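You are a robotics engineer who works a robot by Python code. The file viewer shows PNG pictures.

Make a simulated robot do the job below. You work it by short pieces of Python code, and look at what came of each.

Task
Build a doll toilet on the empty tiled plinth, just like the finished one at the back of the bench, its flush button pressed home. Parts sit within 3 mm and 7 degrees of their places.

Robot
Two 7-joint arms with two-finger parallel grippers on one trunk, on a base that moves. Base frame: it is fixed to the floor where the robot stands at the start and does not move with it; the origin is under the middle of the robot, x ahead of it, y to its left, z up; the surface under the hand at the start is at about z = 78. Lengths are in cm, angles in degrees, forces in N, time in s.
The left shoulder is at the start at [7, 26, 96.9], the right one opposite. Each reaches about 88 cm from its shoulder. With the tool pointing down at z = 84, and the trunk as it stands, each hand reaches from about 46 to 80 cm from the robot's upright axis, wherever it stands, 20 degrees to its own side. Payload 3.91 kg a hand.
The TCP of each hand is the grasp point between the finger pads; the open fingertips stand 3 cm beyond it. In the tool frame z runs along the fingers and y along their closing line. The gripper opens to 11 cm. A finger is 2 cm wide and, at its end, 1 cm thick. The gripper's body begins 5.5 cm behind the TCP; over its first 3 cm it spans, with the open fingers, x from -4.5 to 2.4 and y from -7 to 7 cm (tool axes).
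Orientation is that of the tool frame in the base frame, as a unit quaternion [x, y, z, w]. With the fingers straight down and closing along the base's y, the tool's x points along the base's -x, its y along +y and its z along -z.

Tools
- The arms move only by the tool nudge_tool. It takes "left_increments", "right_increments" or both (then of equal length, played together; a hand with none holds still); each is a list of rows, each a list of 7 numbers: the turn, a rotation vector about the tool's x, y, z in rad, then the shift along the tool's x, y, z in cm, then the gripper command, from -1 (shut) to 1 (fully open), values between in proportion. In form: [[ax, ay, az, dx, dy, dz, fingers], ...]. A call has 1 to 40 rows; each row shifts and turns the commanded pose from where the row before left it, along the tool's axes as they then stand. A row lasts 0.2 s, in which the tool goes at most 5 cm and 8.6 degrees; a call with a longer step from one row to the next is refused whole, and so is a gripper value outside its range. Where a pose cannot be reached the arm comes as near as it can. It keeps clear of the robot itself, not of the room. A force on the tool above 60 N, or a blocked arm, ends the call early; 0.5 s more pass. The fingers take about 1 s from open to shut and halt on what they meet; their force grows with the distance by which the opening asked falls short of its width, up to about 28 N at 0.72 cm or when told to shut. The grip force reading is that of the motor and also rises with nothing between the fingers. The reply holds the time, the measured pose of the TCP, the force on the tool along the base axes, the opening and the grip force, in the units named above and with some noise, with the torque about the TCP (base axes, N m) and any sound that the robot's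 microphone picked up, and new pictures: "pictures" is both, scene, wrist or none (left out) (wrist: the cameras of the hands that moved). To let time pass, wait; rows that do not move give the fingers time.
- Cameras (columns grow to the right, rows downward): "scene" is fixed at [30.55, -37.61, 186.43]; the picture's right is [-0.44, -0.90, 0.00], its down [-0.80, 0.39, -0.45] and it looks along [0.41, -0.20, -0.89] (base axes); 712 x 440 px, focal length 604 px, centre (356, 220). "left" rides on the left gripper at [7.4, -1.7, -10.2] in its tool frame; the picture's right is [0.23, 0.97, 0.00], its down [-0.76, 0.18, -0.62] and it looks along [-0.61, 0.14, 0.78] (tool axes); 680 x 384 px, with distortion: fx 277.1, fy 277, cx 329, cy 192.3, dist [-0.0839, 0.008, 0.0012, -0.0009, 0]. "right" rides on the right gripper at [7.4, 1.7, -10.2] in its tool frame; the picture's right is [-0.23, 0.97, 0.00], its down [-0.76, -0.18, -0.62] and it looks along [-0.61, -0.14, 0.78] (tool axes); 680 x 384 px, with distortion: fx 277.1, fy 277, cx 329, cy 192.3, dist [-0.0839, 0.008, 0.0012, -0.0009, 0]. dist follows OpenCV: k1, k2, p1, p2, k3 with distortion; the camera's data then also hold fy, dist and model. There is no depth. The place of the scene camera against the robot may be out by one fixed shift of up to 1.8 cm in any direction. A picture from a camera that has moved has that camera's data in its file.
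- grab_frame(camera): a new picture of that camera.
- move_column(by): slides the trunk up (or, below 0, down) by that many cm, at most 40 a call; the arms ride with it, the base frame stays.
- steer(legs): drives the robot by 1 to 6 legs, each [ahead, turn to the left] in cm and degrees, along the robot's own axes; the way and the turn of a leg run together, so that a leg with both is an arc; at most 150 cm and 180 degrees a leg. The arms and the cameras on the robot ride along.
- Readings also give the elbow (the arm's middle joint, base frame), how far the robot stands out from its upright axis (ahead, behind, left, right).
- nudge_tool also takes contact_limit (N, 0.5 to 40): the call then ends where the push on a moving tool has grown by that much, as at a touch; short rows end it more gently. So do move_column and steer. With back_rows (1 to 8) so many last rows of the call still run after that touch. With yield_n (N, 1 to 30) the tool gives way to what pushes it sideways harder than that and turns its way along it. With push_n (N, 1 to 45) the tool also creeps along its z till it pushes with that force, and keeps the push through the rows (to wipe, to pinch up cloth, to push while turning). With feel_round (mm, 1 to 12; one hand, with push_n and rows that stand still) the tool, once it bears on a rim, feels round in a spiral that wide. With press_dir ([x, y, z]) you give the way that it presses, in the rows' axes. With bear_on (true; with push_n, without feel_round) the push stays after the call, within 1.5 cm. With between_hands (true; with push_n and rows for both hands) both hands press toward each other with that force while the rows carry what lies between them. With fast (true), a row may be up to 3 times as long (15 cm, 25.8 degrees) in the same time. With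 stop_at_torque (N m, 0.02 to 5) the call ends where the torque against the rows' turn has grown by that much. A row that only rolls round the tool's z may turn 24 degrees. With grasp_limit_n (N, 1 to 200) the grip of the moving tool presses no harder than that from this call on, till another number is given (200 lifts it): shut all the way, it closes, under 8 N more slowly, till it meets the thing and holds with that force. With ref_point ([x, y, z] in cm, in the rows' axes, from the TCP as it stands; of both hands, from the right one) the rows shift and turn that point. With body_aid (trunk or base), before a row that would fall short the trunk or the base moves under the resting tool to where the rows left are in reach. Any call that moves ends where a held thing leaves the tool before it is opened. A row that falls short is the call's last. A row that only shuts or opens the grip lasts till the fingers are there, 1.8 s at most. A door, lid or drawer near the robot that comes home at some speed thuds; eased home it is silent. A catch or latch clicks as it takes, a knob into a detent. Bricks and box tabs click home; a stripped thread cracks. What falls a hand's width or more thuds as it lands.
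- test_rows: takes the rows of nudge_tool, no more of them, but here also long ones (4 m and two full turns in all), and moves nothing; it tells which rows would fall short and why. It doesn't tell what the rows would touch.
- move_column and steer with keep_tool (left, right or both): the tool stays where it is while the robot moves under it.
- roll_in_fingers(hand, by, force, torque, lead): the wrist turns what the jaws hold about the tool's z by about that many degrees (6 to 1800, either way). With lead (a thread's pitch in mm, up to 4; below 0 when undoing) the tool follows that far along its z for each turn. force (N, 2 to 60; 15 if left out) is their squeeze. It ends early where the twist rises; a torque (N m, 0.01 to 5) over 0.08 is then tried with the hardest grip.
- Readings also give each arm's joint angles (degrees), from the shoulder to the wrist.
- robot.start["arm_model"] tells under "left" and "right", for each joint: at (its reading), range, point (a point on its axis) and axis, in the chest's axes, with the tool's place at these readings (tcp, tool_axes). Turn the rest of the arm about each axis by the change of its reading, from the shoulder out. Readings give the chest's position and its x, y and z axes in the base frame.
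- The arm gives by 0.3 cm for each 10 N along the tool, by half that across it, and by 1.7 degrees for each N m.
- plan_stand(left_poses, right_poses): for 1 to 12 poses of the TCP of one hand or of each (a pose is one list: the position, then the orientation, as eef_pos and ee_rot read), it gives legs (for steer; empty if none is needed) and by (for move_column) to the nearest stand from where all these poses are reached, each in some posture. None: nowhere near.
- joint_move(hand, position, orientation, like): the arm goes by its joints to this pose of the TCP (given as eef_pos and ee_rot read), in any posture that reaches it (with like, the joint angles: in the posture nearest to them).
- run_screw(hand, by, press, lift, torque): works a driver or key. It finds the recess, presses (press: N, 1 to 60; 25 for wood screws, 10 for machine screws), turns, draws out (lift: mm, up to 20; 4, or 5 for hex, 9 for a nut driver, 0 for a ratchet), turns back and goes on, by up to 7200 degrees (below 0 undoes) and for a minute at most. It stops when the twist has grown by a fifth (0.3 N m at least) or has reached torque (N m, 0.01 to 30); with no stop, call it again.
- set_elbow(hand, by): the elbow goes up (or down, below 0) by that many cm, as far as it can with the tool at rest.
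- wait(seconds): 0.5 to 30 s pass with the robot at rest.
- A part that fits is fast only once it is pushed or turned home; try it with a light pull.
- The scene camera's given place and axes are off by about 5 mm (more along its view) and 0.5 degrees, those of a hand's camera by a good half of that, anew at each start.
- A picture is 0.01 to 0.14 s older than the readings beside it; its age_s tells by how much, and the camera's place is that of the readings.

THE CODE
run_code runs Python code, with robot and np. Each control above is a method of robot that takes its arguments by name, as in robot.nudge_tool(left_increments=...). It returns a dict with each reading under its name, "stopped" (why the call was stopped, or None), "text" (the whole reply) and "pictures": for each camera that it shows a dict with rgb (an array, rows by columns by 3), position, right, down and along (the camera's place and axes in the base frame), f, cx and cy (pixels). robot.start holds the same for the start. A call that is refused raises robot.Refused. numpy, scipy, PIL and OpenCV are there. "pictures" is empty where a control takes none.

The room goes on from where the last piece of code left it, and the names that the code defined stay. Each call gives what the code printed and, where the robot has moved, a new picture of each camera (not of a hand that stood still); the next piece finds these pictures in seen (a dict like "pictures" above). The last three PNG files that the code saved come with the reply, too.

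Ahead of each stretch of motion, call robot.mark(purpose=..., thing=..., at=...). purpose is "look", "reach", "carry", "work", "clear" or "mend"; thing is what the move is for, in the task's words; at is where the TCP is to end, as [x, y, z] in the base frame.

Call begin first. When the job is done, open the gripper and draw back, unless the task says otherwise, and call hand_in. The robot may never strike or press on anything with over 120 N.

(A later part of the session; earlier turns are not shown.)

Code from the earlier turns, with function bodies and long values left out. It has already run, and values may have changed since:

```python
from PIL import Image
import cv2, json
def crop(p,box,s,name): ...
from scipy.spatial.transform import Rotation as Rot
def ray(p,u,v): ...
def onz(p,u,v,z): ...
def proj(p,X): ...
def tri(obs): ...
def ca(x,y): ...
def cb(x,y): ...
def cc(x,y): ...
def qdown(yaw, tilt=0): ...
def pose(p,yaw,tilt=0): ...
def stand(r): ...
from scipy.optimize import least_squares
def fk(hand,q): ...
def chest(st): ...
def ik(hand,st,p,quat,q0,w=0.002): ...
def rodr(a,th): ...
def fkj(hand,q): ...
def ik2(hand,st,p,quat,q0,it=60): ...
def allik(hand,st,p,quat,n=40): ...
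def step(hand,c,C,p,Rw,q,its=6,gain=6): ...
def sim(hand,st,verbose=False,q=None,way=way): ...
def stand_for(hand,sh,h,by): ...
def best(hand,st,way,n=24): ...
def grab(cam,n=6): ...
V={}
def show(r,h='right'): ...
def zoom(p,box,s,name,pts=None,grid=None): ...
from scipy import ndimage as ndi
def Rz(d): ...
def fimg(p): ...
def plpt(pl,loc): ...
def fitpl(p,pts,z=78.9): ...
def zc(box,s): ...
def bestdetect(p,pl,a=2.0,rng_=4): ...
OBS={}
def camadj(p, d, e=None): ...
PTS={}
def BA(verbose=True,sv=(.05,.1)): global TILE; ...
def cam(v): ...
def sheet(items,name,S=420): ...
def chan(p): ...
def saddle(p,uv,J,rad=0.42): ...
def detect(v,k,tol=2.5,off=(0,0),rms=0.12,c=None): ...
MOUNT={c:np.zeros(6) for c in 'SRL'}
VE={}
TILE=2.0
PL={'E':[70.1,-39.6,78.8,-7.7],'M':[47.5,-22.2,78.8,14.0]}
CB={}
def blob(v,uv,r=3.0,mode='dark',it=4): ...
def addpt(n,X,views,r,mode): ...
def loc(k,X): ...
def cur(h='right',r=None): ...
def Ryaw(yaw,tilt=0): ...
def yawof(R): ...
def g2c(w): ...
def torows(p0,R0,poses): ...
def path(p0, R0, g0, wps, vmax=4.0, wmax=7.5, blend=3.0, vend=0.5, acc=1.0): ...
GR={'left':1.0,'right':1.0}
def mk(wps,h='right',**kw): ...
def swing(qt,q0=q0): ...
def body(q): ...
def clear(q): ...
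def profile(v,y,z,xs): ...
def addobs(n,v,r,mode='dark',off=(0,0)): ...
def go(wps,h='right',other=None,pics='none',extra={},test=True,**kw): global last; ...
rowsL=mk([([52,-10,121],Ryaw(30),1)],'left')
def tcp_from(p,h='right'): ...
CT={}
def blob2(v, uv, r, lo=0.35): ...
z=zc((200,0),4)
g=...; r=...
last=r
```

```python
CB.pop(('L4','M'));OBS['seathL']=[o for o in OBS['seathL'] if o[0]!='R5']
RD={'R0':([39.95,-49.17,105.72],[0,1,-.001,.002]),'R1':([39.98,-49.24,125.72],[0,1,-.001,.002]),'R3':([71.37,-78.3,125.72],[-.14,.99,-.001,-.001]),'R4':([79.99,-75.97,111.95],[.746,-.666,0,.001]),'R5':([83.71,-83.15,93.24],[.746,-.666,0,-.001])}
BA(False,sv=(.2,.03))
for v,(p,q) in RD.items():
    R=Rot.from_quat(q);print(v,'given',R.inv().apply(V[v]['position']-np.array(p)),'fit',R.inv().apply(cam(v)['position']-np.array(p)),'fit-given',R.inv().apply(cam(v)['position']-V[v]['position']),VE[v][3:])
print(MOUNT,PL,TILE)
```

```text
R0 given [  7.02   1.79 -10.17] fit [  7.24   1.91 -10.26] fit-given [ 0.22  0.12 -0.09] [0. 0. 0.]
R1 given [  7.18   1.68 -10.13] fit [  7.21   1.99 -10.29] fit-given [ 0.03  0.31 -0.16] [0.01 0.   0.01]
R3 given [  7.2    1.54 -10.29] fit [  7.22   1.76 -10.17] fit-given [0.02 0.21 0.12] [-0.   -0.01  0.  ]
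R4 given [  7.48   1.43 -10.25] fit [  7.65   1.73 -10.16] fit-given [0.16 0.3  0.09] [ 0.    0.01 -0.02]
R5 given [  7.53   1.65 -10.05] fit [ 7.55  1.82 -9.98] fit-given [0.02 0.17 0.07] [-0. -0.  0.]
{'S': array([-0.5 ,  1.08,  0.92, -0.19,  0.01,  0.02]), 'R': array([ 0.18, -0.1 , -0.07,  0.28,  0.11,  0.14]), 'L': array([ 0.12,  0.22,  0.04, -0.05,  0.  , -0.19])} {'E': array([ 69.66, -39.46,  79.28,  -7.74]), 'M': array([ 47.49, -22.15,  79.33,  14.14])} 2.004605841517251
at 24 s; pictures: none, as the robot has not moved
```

```python
CAMT=np.array([7.4,1.7,-10.2])
Ms=[Rot.from_matrix(Rot.from_quat(q).as_matrix().T@np.c_[V[v]['right'],V[v]['down'],V[v]['along']]) for v,(p,q) in RD.items()]
RCT=Rot.concatenate(Ms).mean();print(RCT.as_matrix().round(3),[np.degrees((m*RCT.inv()).magnitude()).round(2) for m in Ms])
def tcp_from(p):
    Rt=Rot.from_matrix(np.c_[p['right'],p['down'],p['along']])*RCT.inv();return np.array(p['position'])-Rt.apply(CAMT),Rt
def cur(h='right',r=None):
    if h=='right' and r is None: return tcp_from(robot.grab_frame(camera='right')['pictures']['right'])
    r=r or last
    return np.array(r[h+'_eef_pos'],float),Rot.from_quat(r[h+'_ee_rot'])
def act(rows,**kw):
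    global last
    kw.setdefault('pictures','none')
    r=robot.nudge_tool(right_increments=rows,**kw);last=r;GR['right']=rows[-1][6]
    p,R=cur();print('rows',len(rows),'TCP',p,'yaw',round(yawof(R),2),'z-axis',np.degrees(R.as_matrix()[:2,2]));show(r);return r
def still(g,n=1): return [[0.]*6+[float(g)] for _ in range(n)]
print(cur()[0])
robot.mark(purpose='reach',thing='toilet bowl',at=[83.55,-83.47,85.8])
r=act(mk([([83.55,-83.47,85.8],Ryaw(96.35),g2c(7.2))],vmax=2.5)+still(-1),grasp_limit_n=24)
V['R6']=grab('right',5);zoom(V['R6'],(170,40,500,290),4,'a.png',grid=10)
```

```text
[[-0.23 -0.76 -0.61]
 [ 0.97 -0.18 -0.14]
 [-0.   -0.62  0.78]] [0.17, 0.15, 0.24, 0.2, 0.13]
[ 83.78 -83.3   93.08]
rows 6 TCP [ 83.53 -83.4   85.77] yaw 96.42 z-axis [0.03 0.1 ]
stopped: None | t 26.2
   eef_pos [83.38, -83.4, 85.72]
   ee_rot [0.746, -0.666, 0.0, 0.0]
   contact_force [-0.6, 0.1, 0.2]
   moment [0.0, 0.01, -0.01]
   grip_width 5.58
   finger_force 22.4
   joint angles [105.5, 60.1, -128.1, 78.0, -67.4, 12.4, 27.5]
   elbow [61.88, -89.9, 120.13]
   ["right joints allow a turn about the tool's z of: [150.0, -200.0]", 'robot x, y, heading: [19.21, -42.44, 16.1]']
at 26 s; pictures: scene, right, a.png
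```

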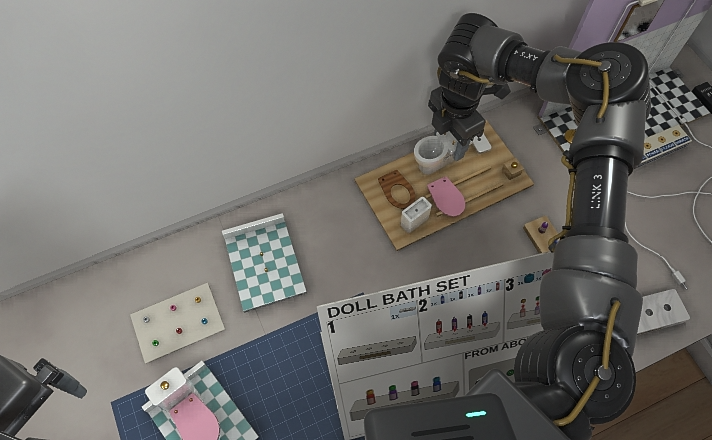

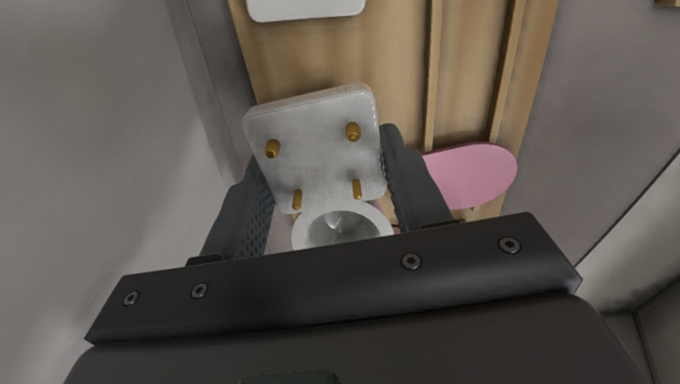

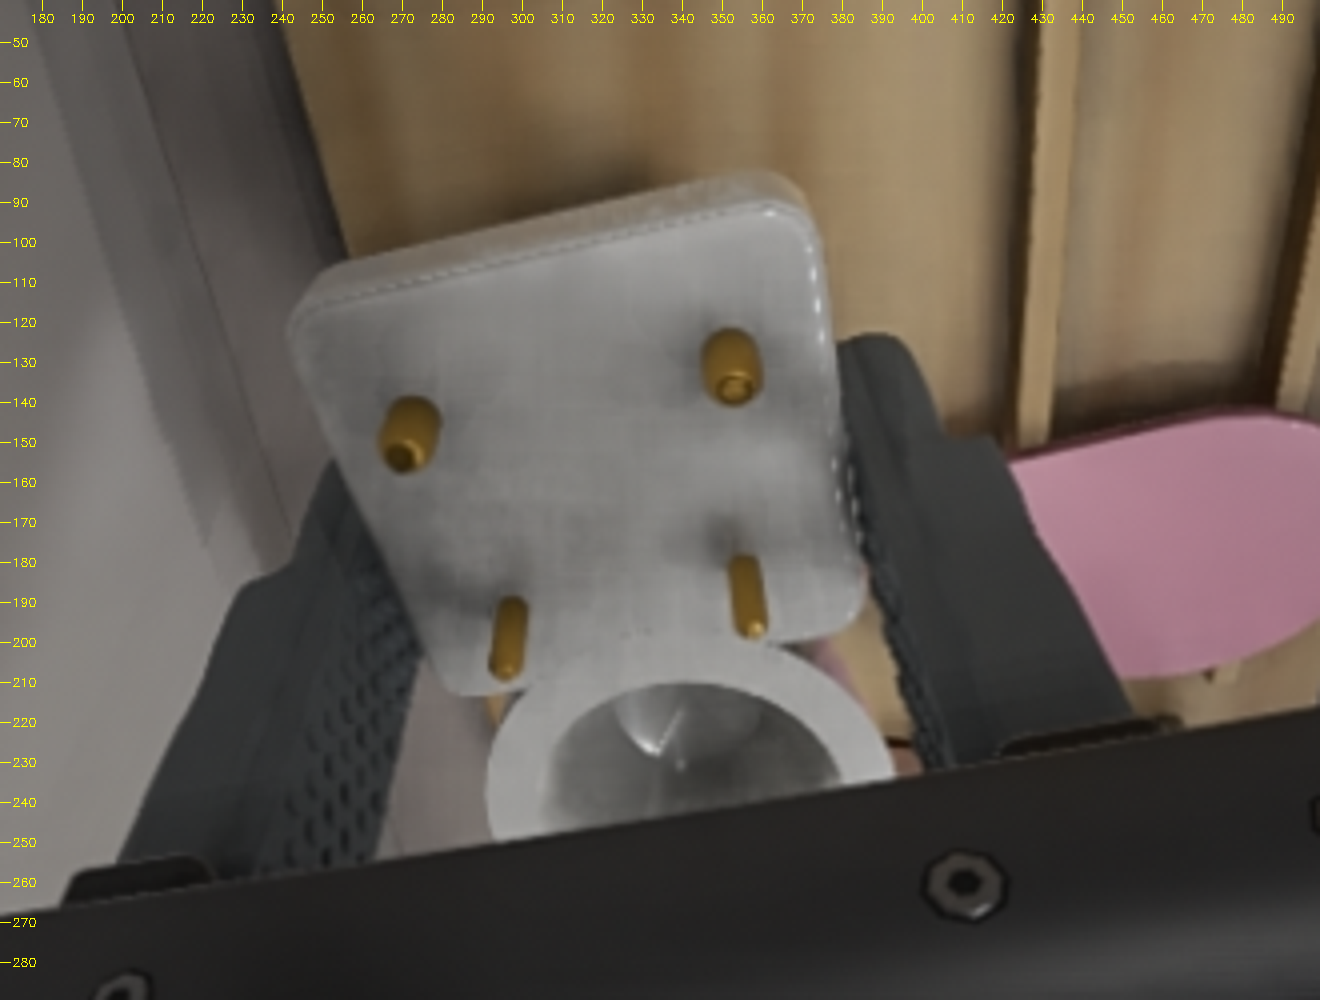

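```python
def subcontour(v,uv,r,chanf,level=0.5,up=8):
    f=fimg(V[v]);g=chanf(f);t=np.arange(-r,r+1e-6,1/up);X,Y=np.meshgrid(t,t)
    s=ndi.map_coordinates(g,[Y+uv[1],X+uv[0]],order=3,mode='nearest');d=np.hypot(X,Y)
    b=np.median(s[(d>r-1.5)&(d<r)]);m=np.median(s[d<1.5]);mask=((s-b)/(m-b)>level)
    lab,_=ndi.label(mask);n=len(t)//2;ids=lab[n-8:n+9,n-8:n+9];k=np.bincount(ids[ids>0]).argmax();mask=ndi.binary_fill_holes(lab==k)
    cs=max(cv2.findContours(mask.astype(np.uint8),cv2.RETR_EXTERNAL,cv2.CHAIN_APPROX_NONE)[0],key=len)[:,0,:]
    return cs/up-r+np.array(uv)
DIRS=np.array([[np.cos(a),np.sin(a)] for a in np.linspace(0,2*np.pi,16,endpoint=False)])
def supp(P_): return (P_@DIRS.T).max(0)
TH=np.linspace(0,2*np.pi,40,endpoint=False);CIRC=np.c_[np.cos(TH),np.sin(TH),0*TH]
def pinpts(x,y,r,h,rt,ch): return np.vstack([CIRC*r+[x,y,0],CIRC*r+[x,y,h-ch],CIRC*rt+[x,y,h]])
bluech=lambda f:f[:,:,2]
def pose4(x): return Rz(x[3]),np.array(x[:3])
BP=dict(hs=1.4,cs=1.7,d=2.75,hr=.17,hh=1.2,cr=.3,chh=.7)
def bowlpins(b): return {'hA':pinpts(0,b['hs'],b['hr'],b['hh'],b['hr']*.5,.12),'hB':pinpts(0,-b['hs'],b['hr'],b['hh'],b['hr']*.5,.12),'cA':pinpts(b['d'],b['cs'],b['cr'],b['chh'],b['cr']*.5,.18),'cB':pinpts(b['d'],-b['cs'],b['cr'],b['chh'],b['cr']*.5,.18)}
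SU={}
for v,D in {'R5':dict(hA=(310,126.5),hB=(351,118),cA=(294.5,87.5),cB=(347.5,75)),'R6':dict(hA=(297,199),hB=(356,188),cA=(272,148),cB=(352,131))}.items():
    SU[v]={n:subcontour(v,uv,14 if v=='R6' else 10,bluech) for n,uv in D.items()}
keys=list(BP)
def f(x):
    b=dict(zip(keys,x[7:]));pins=bowlpins(b);res=[]
    for v,dx in [('R5',np.zeros(4)),('R6',np.array([x[4],x[5],0,x[6]]))]:
        Rb,tb=pose4(x[:4]+dx)
        for n,cn in SU[v].items(): res.append((supp(proj(cam(v),pins[n]@Rb.T+tb))-supp(cn))/.2)
    return np.r_[np.concatenate(res),x[4]/.2,x[5]/.05,x[6]/1,(b['hs']-1.4)/.005]
s=least_squares(f,np.r_[83.53,-83.27,85.25,-83.6,0,0,0,[BP[k] for k in keys]],loss='soft_l1');print(s.x.round(3).tolist(),keys,np.sqrt(np.mean(s.fun**2))*.2)
BP=dict(zip(keys,s.x[7:]));bw=s.x[:4]+[s.x[4],s.x[5],0,s.x[6]]
pt,Rt=tcp_from(V['R6']);print('bowl',bw,'in tool',Rt.inv().apply(bw[:3]-pt),bw[3]+180-yawof(Rt))
zoom(V['R6'],(250,110,390,220),8,'a.png',pts=np.vstack([cn[::12] for cn in SU['R6'].values()]))
```

```text
[83.518, -83.361, 85.564, -84.011, -0.033, 0.034, -0.057, 1.385, 1.679, 2.638, 0.185, 1.208, 0.285, 0.783] ['hs', 'cs', 'd', 'hr', 'hh', 'cr', 'chh'] 0.9781805203331211
bowl [ 83.49 -83.33  85.56 -84.07] in tool [-0.08  0.03  0.21] -0.48604456895689907
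at 26 s; pictures: a.png
```

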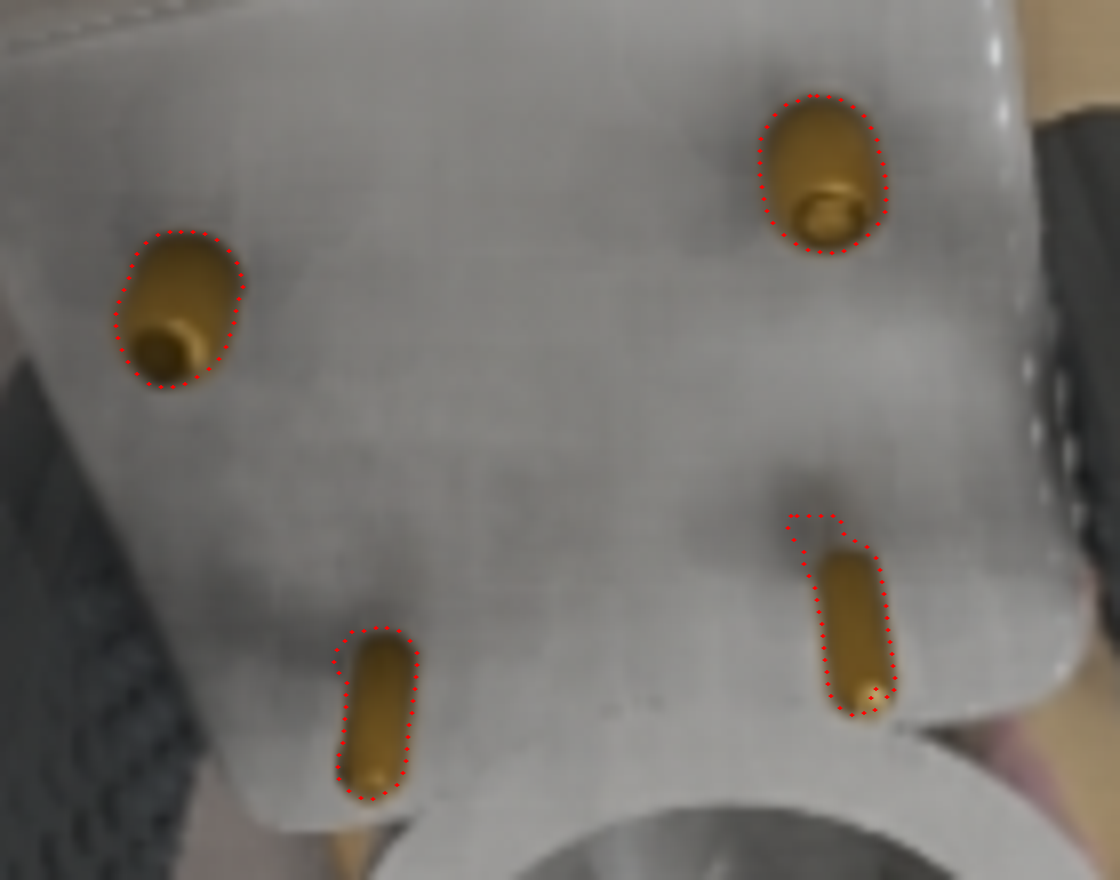

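```python
satch=lambda f:1-f[:,:,2]/(f[:,:,0]+3)
for v,D in {'R5':dict(hA=(310,126.5),hB=(351,118),cA=(294.5,87.5),cB=(347.5,75)),'R6':dict(hA=(297,199),hB=(356,188),cA=(272,148),cB=(352,131))}.items():
    SU[v]={n:subcontour(v,uv,14 if v=='R6' else 10,satch,.42) for n,uv in D.items()}
def f(x):
    b=dict(zip(keys,x[8:]));pins=bowlpins(b);res=[]
    for v,dx in [('R5',np.zeros(4)),('R6',x[4:8])]:
        Rb,tb=pose4(x[:4]+dx)
        for n,cn in SU[v].items(): res.append((supp(proj(cam(v),pins[n]@Rb.T+tb))-supp(cn))/.2)
    return np.r_[np.concatenate(res),x[4]/.2,x[5]/.07,x[6]/.07,x[7]/1,(b['hs']-1.4)/.002]
s=least_squares(f,np.r_[83.53,-83.27,85.25,-83.6,0,0,0,0,[BP[k] for k in keys]],loss='soft_l1');print(s.x.round(3).tolist(),keys,np.sqrt(np.mean(s.fun**2))*.2)
BP=dict(zip(keys,s.x[8:]));bw=s.x[:4]+s.x[4:8]
pt,Rt=tcp_from(V['R6']);print('bowl',bw,'in tool',Rt.inv().apply(bw[:3]-pt),bw[3]+180-yawof(Rt))
zoom(V['R6'],(250,110,390,220),8,'a.png',pts=np.vstack([cn[::12] for cn in SU['R6'].values()]))
```

```text
[83.519, -83.241, 85.35, -83.9, -0.031, 0.02, 0.119, -0.141, 1.4, 1.699, 2.685, 0.169, 1.209, 0.274, 0.786] ['hs', 'cs', 'd', 'hr', 'hh', 'cr', 'chh'] 0.15014483429606362
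bowl [ 83.49 -83.22  85.47 -84.04] in tool [-0.18  0.02  0.3 ] -0.45902633113033176
at 26 s; pictures: a.png
```

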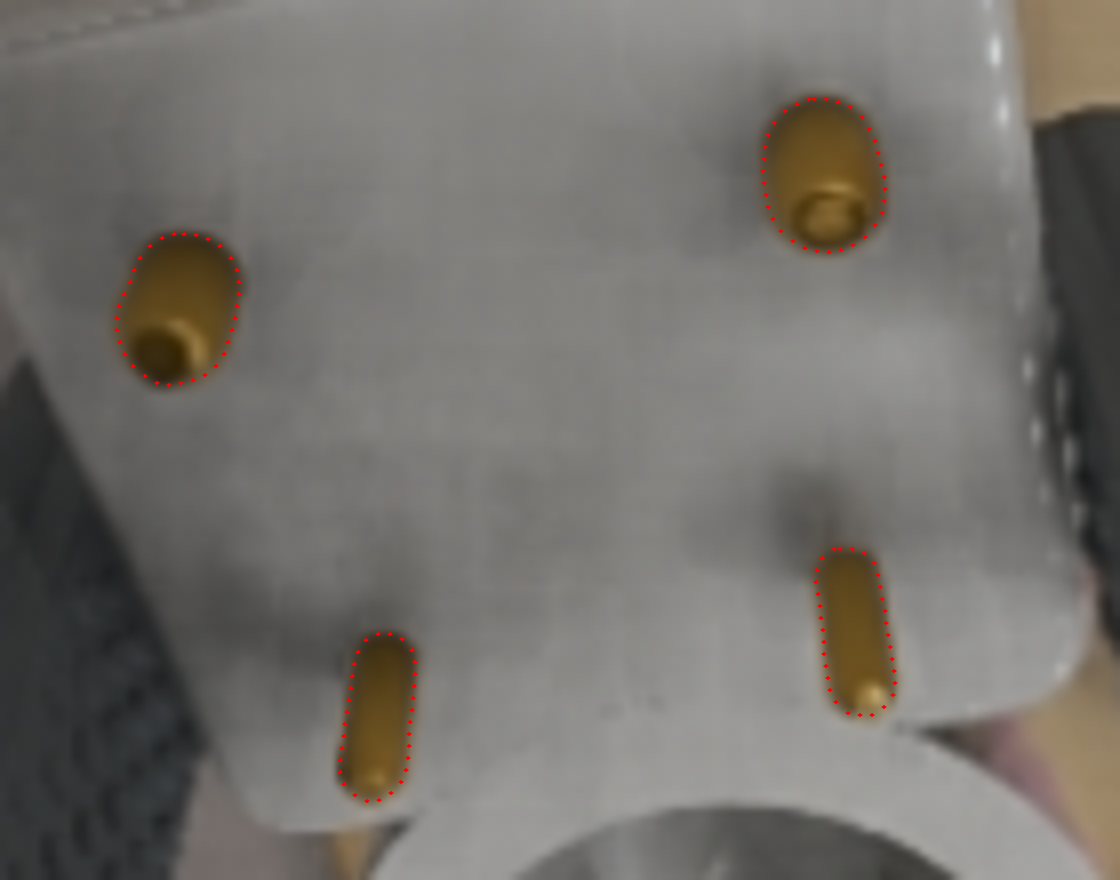

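```python
INB=(Rt.inv().apply(bw[:3]-pt),bw[3]+180-yawof(Rt))
def tcp_for(target,yaw_part,IN):
    R=Ryaw(yaw_part+180-IN[1]);return np.array(target)-R.apply(IN[0]),R
deckH=6.6
tg=plpt(PL['E'],[10.0,0,deckH])[0];pT,RT=tcp_for(tg,PL['E'][3],INB);print(pT,yawof(RT))
p0,R0=cur()
robot.mark(purpose='carry',thing='toilet bowl',at=[float(x) for x in pT])
wps=[(p0+[0,0,3.5],R0,-1),(p0+[-1,4,7.5],Ryaw(104),-1),(pT+[0.3,-5,7],Ryaw(166),-1),(pT+[0,0,4.5],RT,-1),(pT+[0,0,1.9],RT,-1)]
rows=mk(wps,vmax=3.5,blend=2);print(robot.test_rows(right_increments=rows)['text'],len(rows))
```

```text
[ 79.75 -40.81  86.19] 172.72161107492138
every row is in reach 18
at 26 s; pictures: scene
```

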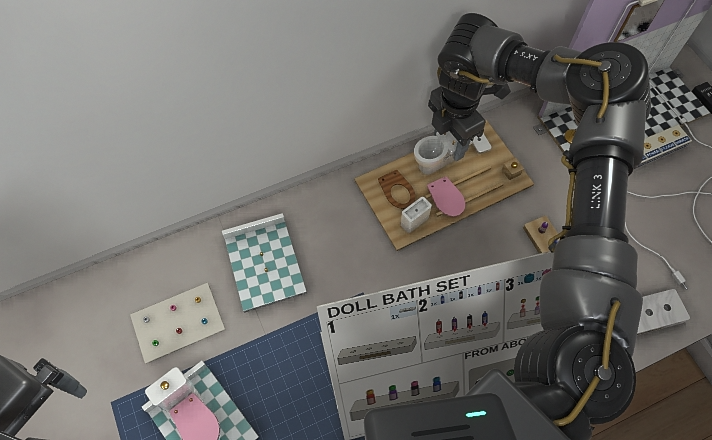

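```python
p,R=np.array([57.44,-36.66,133.01]),Rot.from_quat([-.142,.99,.001,-.001])
for mode in (0,1):
    pp,RR=p.copy(),R
    for row in rowsL:
        if mode==0: pp=pp+RR.apply(row[3:6]);RR=RR*Rot.from_rotvec(row[:3])
        else: RR=RR*Rot.from_rotvec(row[:3]);pp=pp+RR.apply(row[3:6])
    print(mode,pp)
print(last['left_eef_pos'],V['L4']['position']-Rot.from_quat(last['left_ee_rot']).apply([7.4,-1.7,-10.2]),V['L3']['position']-R.apply([7.4,-1.7,-10.2]))
```

```text
0 [ 51.92 -10.03 121.01]
1 [ 51.21 -10.19 121.  ]
[52.24, -10.13, 120.96] [ 52.2  -10.04 120.99] [ 57.64 -36.62 133.05]
at 26 s; pictures: none, as the robot has not moved
```

```python
r=act(rows)
V['R7']=grab('right',5);zoom(V['R7'],(130,0,540,290),3,'a.png',grid=20)
```

```text
rows 18 TCP [ 81.81 -71.36  93.37] yaw 119.14 z-axis [ 0.16 -0.02]
stopped: stopped in row 8 (right hand): the held thing left the tool; the commanded pose is now the measured one | t 28.1
   eef_pos [81.67, -71.51, 93.34]
   ee_rot [0.862, -0.506, 0.002, 0.002]
   contact_force [-0.7, -0.3, 0.2]
   moment [0.04, 0.02, 0.0]
   grip_width 1.13
   finger_force 0.0
   joint angles [112.3, 53.0, -121.3, 93.9, -76.2, 11.9, 25.6]
   elbow [63.78, -86.45, 124.47]
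   ["right joints allow a turn about the tool's z of: [140.0, -200.0]", 'robot x, y, heading: [19.22, -42.44, 16.1]', 'stopped in row 8 (right hand): the held thing left the tool; the commanded pose is now the measured one']
at 28 s; pictures: scene, right, a.png
```

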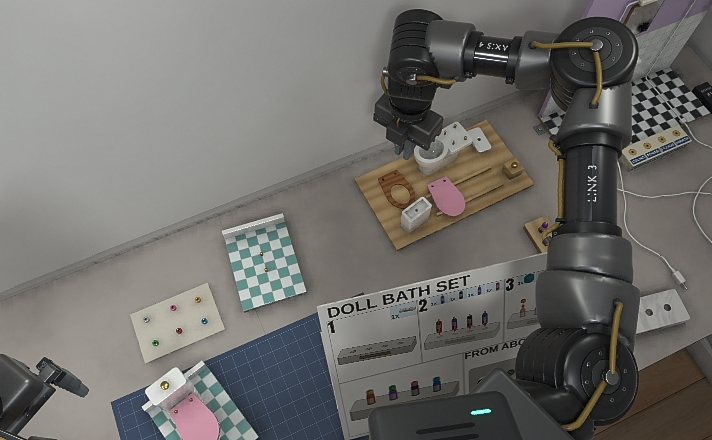

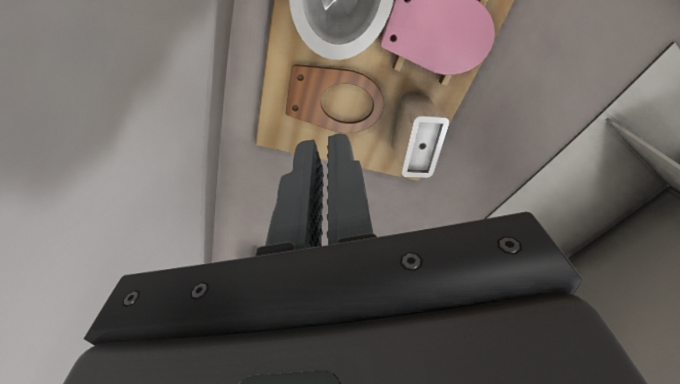

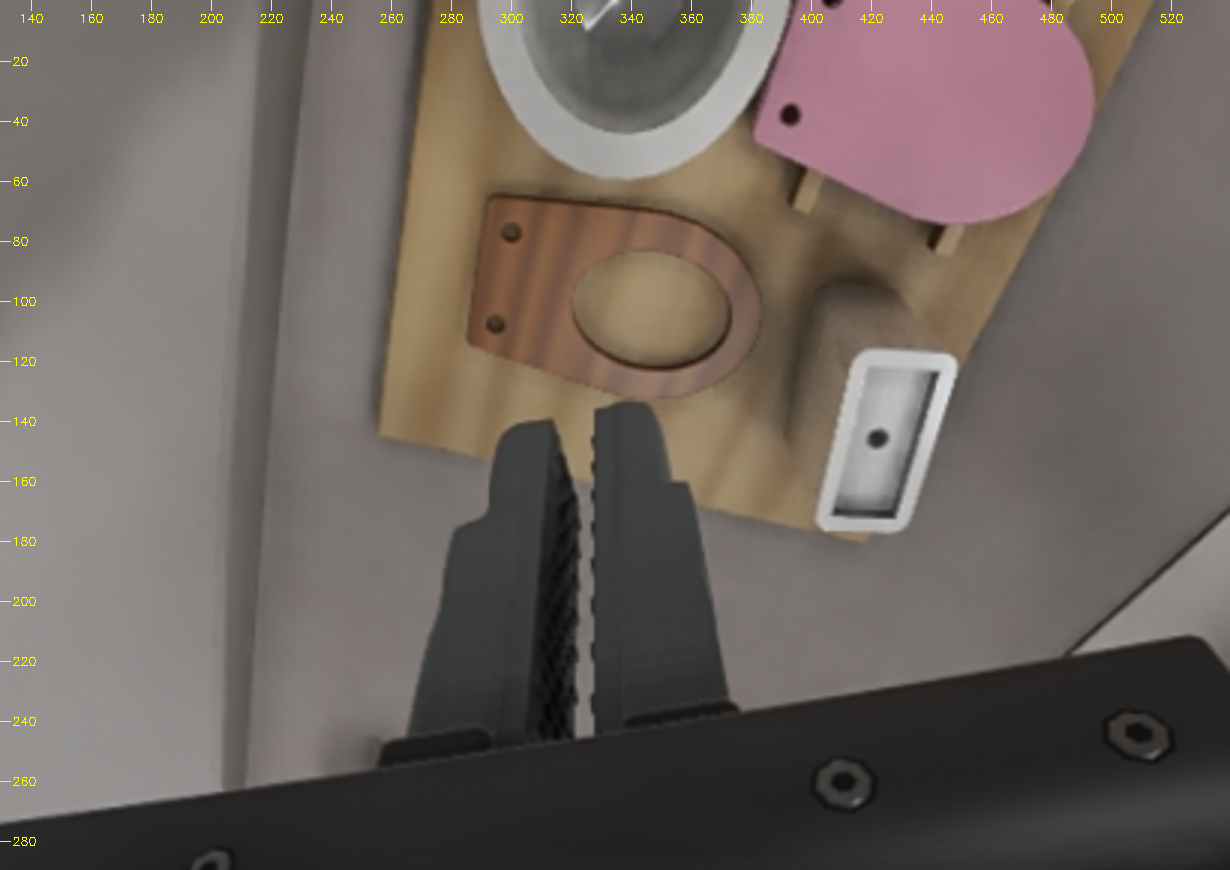

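```python
print(r['text'])
V['S1']=grab('scene',8)
a=zoom(V['S0'],(390,100,510,200),6,None);b=zoom(V['S1'],(390,100,510,200),6,None)
Image.fromarray(np.hstack([a,b])).save('a.png')
for n,uv in dict(bhA=0,bhB=0,bcA=0,bcB=0).items():
    o=[x for x in OBS[n] if x[0]=='S0'][0];print(n,o[1:],blob('S1',o[1:],3.2,'blue'))
zoom(V['R6'],(330,100,470,250),8,'b.png',grid=10)
```

```text
clock: 28.1
left_eef_pos: [52.13, -10.42, 121.13]
left_ee_rot: [-0.258, 0.966, -0.002, 0.001]
left_contact_force: [-0.3, 0.2, -0.2]
left_moment: [0.01, -0.01, 0.0]
left_grip_width: 10.99
left_finger_force: 0.2
left_joint angles: [158.8, 25.8, -127.7, 116.7, -61.1, 52.7, -172.1]
left_elbow: [28.72, 2.57, 149.0]
right_eef_pos: [81.67, -71.51, 93.34]
right_ee_rot: [0.862, -0.506, 0.002, 0.002]
right_contact_force: [-0.7, -0.3, 0.2]
right_moment: [0.04, 0.02, 0.0]
right_grip_width: 1.13
right_finger_force: 0.0
right_joint angles: [112.3, 53.0, -121.3, 93.9, -76.2, 11.9, 25.6]
right_elbow: [63.78, -86.45, 124.47]
right joints allow a turn about the tool's z of: [140.0, -200.0]
trunk travel left (down, up): [-67.9, 26.1]
robot x, y, heading: [19.22, -42.44, 16.1]
stands out: [57.8, 28.4, 47.6, 63.0]
chest position: [19.31, -42.47, 116.85]
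chest axes: [[0.9607, 0.2777, 0.0011], [-0.2777, 0.9607, 0.0024], [-0.0004, -0.0026, 1.0]]
stopped in row 8 (right hand): the held thing left the tool; the commanded pose is now the measured one
bhA (444.52802699265254, 132.29682550804708) [444.53 132.64]
bhB (453.01109414565525, 142.26017198945132) [453.05 142.55]
bcA (454.5587704242565, 125.82549342297317) [454.47 125.96]
bcB (464.7980195294657, 137.8012141386414) [464.9  137.76]
at 28 s; pictures: a.png, b.png
```

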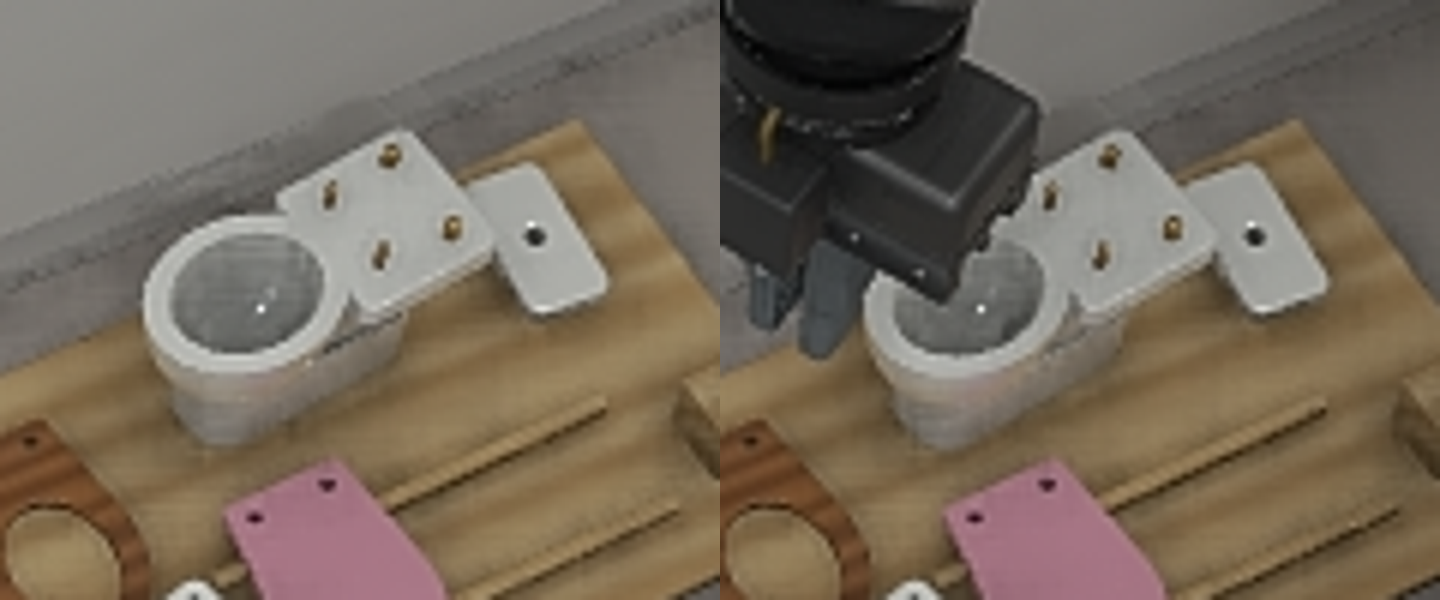

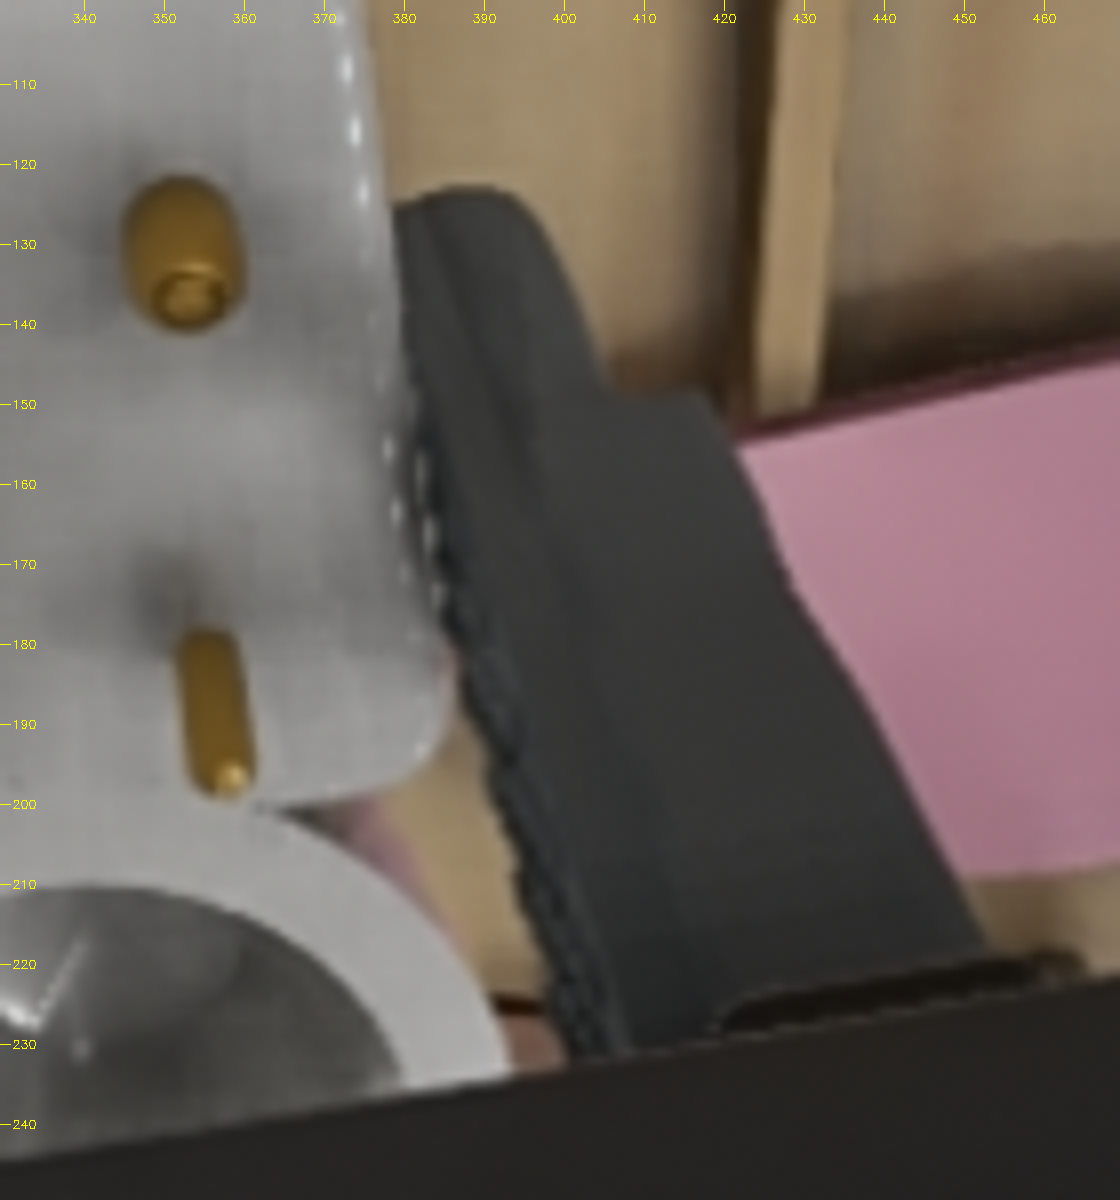

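```python
print(np.round(rows[:9],2))
z=zc((170,40),4);z8=zc((330,100),8)
pt,Rt=tcp_from(V['R6'])
for n,uv in dict(l1=z(289,335),l2=z(340,468),l3=z(400,600),l4=z(436,680),r1=z8(366,5),r2=z8(395,210),r3=z8(425,500),r4=z8(447,660),back=z(560,208),backtop=z(560,243)).items():
    print(n,[Rt.inv().apply(onz(cam('R6'),*uv,zz)-pt).round(2) for zz in (85.47,85.3,84.7)])
# finger inner planes
def onplane(p,uv,o,n):
    a,d=ray(p,*uv);return a+d*((o-a)@n)/(d@n)
for n,uv,y in [('right tip corner',z8(395,208),2.79),('left tip corner',z(335,462),-2.79)]:
    print(n,Rt.inv().apply(onplane(cam('R6'),uv,pt+Rt.apply([0,0,3]),Rt.apply([0,0,1]))-pt))
z=zc((200,0),4);pt5,Rt5=tcp_from(V['R5'])
for n,uv in [('R5 left tip near',z(193,615)),('R5 left tip far',z(245,722)),('R5 right tip near',z(800,487))]:
    print(n,Rt5.inv().apply(onplane(cam('R5'),uv,pt5+Rt5.apply([0,0,3]),Rt5.apply([0,0,1]))-pt5))
zoom(V['S0'],(405,115,485,185),14,'a.png')
zoom(V['R1'],(205,170,325,260),10,'b.png')
zoom(V['L3'],(15,0,185,90),7,'c.png')
```

```text
[[ 0.   -0.   -0.   -0.   -0.   -1.29 -1.  ]
 [-0.    0.   -0.02 -0.51  0.07 -2.36 -1.  ]
 [-0.    0.   -0.07 -2.25  0.26 -2.53 -1.  ]
 [-0.    0.   -0.1  -2.94 -0.15 -1.29 -1.  ]
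 [-0.    0.   -0.11 -3.38 -0.76 -0.01 -1.  ]
 [ 0.   -0.   -0.11 -3.28 -1.14  0.01 -1.  ]
 [ 0.   -0.   -0.11 -3.14 -1.5   0.01 -1.  ]
 [ 0.   -0.   -0.11 -2.95 -1.84  0.01 -1.  ]
 [ 0.   -0.   -0.11 -2.73 -2.15  0.01 -1.  ]]
l1 [array([ 3.74, -2.57,  0.3 ]), array([ 3.68, -2.64,  0.47]), array([ 3.46, -2.9 ,  1.07])]
l2 [array([ 2.14, -2.66,  0.3 ]), array([ 2.06, -2.73,  0.47]), array([ 1.75, -2.99,  1.07])]
l3 [array([ 0.26, -2.66,  0.3 ]), array([ 0.14, -2.74,  0.47]), array([-0.27, -3.  ,  1.08])]
l4 [array([-1.06, -2.68,  0.31]), array([-1.2 , -2.75,  0.48]), array([-1.69, -3.01,  1.08])]
r1 [array([3.44, 2.84, 0.3 ]), array([3.38, 2.85, 0.47]), array([3.15, 2.91, 1.07])]
r2 [array([2.34, 2.84, 0.3 ]), array([2.26, 2.85, 0.47]), array([1.96, 2.91, 1.07])]
r3 [array([0.57, 2.79, 0.3 ]), array([0.45, 2.8 , 0.47]), array([0.06, 2.85, 1.07])]
r4 [array([-0.57,  2.79,  0.3 ]), array([-0.7 ,  2.81,  0.47]), array([-1.16,  2.86,  1.07])]
back [array([4.33, 0.46, 0.3 ]), array([4.28, 0.44, 0.47]), array([4.1 , 0.35, 1.07])]
backtop [array([4.  , 0.37, 0.3 ]), array([3.95, 0.34, 0.47]), array([3.75, 0.26, 1.07])]
right tip corner [1.03 3.08 3.  ]
left tip corner [ 0.88 -3.86  3.  ]
R5 left tip near [ 1.02 -4.12  3.  ]
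R5 left tip far [-0.83 -4.1   3.  ]
R5 right tip near [1.  4.1 3. ]
at 28 s; pictures: a.png, b.png, c.png
```

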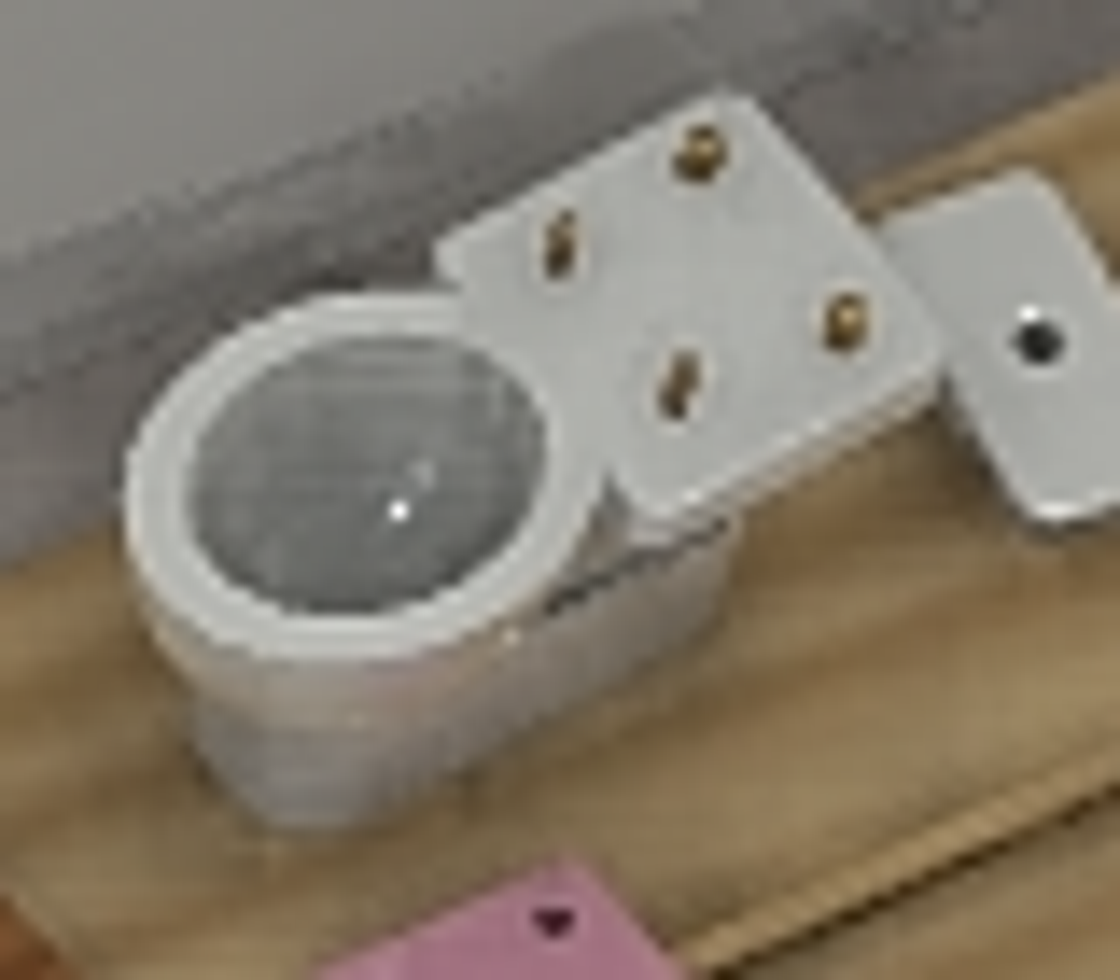

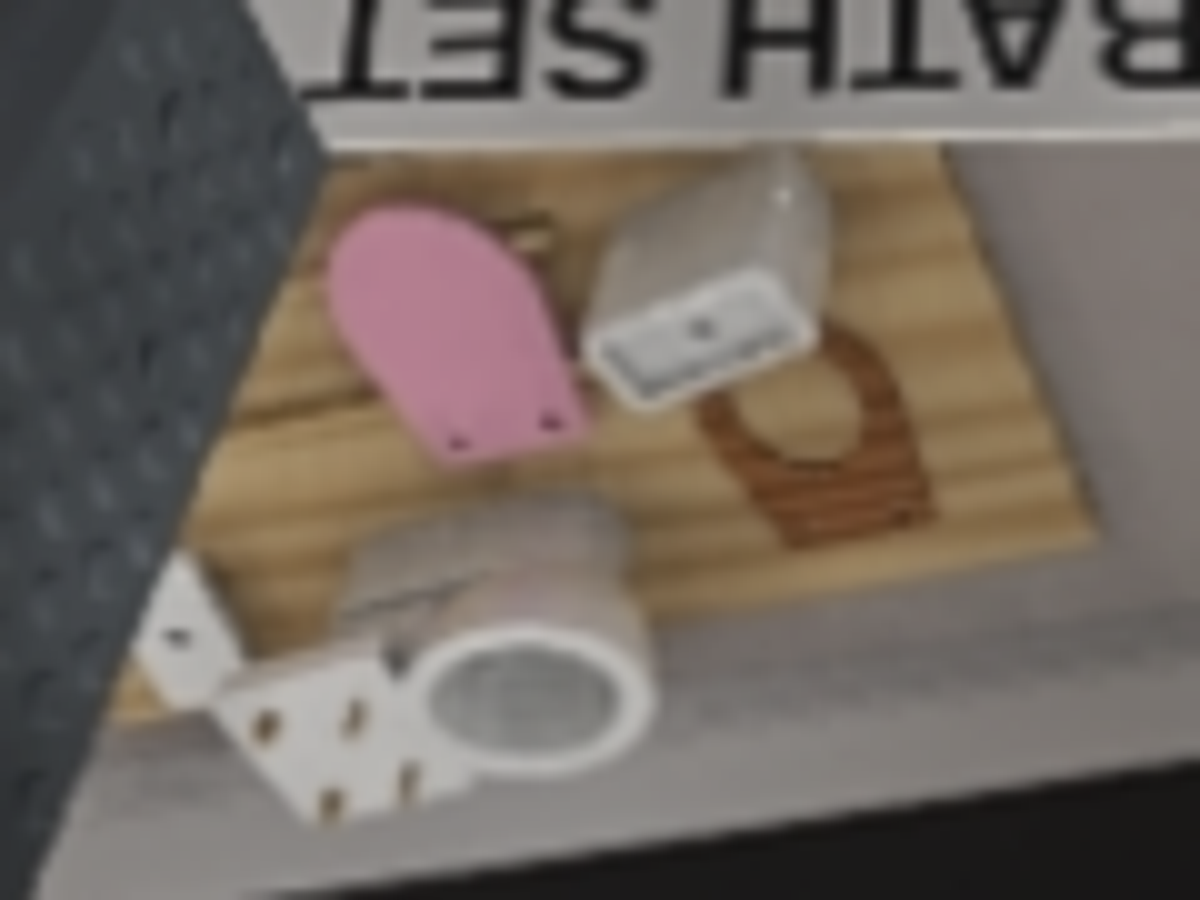

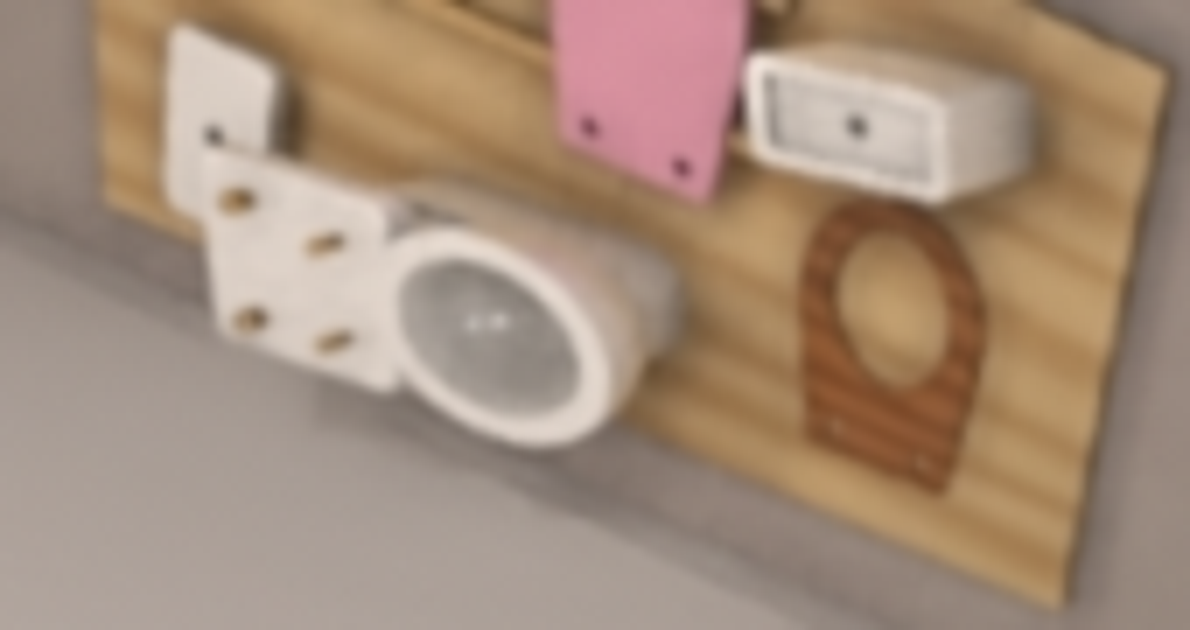

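```python
GR['right']=g2c(1.13)
gp=np.array([83.48,-83.12,85.8])
robot.mark(purpose='mend',thing='toilet bowl',at=[float(x) for x in gp])
r=act(mk([(gp+[0,3,7.2],Ryaw(99),g2c(7.6)),(gp+[0,0,5.5],Ryaw(96),g2c(7.6)),(gp,Ryaw(96),g2c(7.4))],vmax=2.5,blend=1.5)+still(-1)+still(-1,3),grasp_limit_n=200)
V['R8']=grab('right',3)
p0,R0=cur()
r=act([[0,0,0,0,0,-.33,-1]]*3+still(-1,3),contact_limit=12);print(r['text'])
V['R9']=grab('right',3)
Image.fromarray(np.hstack([zoom(V[v],(200,0,460,270),3,None) for v in ['R8','R9']])).save('a.png')
```

```text
rows 13 TCP [ 83.31 -83.21  85.84] yaw 95.5 z-axis [ 0.09 -0.31]
stopped: None | t 32.3
   eef_pos [83.16, -83.08, 85.72]
   ee_rot [0.74, -0.672, 0.003, 0.003]
   contact_force [0.8, 1.1, 0.5]
   moment [0.01, 0.0, -0.01]
   grip_width 5.58
   finger_force 27.5
   joint angles [103.3, 60.8, -124.2, 78.2, -69.3, 10.5, 28.1]
   elbow [61.98, -89.81, 120.13]
   ["right joints allow a turn about the tool's z of: [150.0, -200.0]", 'robot x, y, heading: [19.22, -42.44, 16.1]']
rows 6 TCP [ 83.4  -83.27  86.72] yaw 95.39 z-axis [ 0.12 -0.39]
stopped: None | t 33.7
   eef_pos [83.29, -83.17, 86.74]
   ee_rot [0.74, -0.672, 0.003, 0.004]
   contact_force [-0.3, 0.3, -2.9]
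   moment [-0.07, -0.05, -0.01]
   grip_width 5.58
   finger_force 28.1
   joint angles [104.8, 60.7, -125.2, 78.6, -69.7, 10.9, 28.3]
   elbow [61.61, -89.78, 120.83]
   ["right joints allow a turn about the tool's z of: [150.0, -200.0]", 'robot x, y, heading: [19.21, -42.44, 16.1]']
clock: 33.7
left_eef_pos: [52.11, -10.17, 120.95]
left_ee_rot: [-0.258, 0.966, -0.003, 0.001]
left_contact_force: [0.0, 0.1, -0.2]
left_mean force: [-0.36, -0.15, 0.06]
left_moment: [0.0, 0.03, -0.03]
left_grip_width: 10.99
left_finger_force: 0.1
left_joint angles: [158.5, 26.0, -127.6, 117.2, -60.8, 52.1, -171.7]
left_elbow: [29.04, 2.62, 149.04]
right_eef_pos: [83.29, -83.17, 86.74]
right_ee_rot: [0.74, -0.672, 0.003, 0.004]
right_contact_force: [-0.3, 0.3, -2.9]
right_mean force: [-0.27, 0.18, -1.92]
right_moment: [-0.07, -0.05, -0.01]
right_grip_width: 5.58
right_finger_force: 28.1
right_joint angles: [104.8, 60.7, -125.2, 78.6, -69.7, 10.9, 28.3]
right_elbow: [61.61, -89.78, 120.83]
right joints allow a turn about the tool's z of: [150.0, -200.0]
trunk travel left (down, up): [-67.9, 26.1]
robot x, y, heading: [19.21, -42.44, 16.1]
stands out: [56.0, 28.4, 48.0, 66.8]
chest position: [19.26, -42.23, 117.19]
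chest axes: [[0.9607, 0.2776, -0.0003], [-0.2776, 0.9607, 0.0003], [0.0004, -0.0002, 1.0]]
at 34 s; pictures: scene, right, a.png
```

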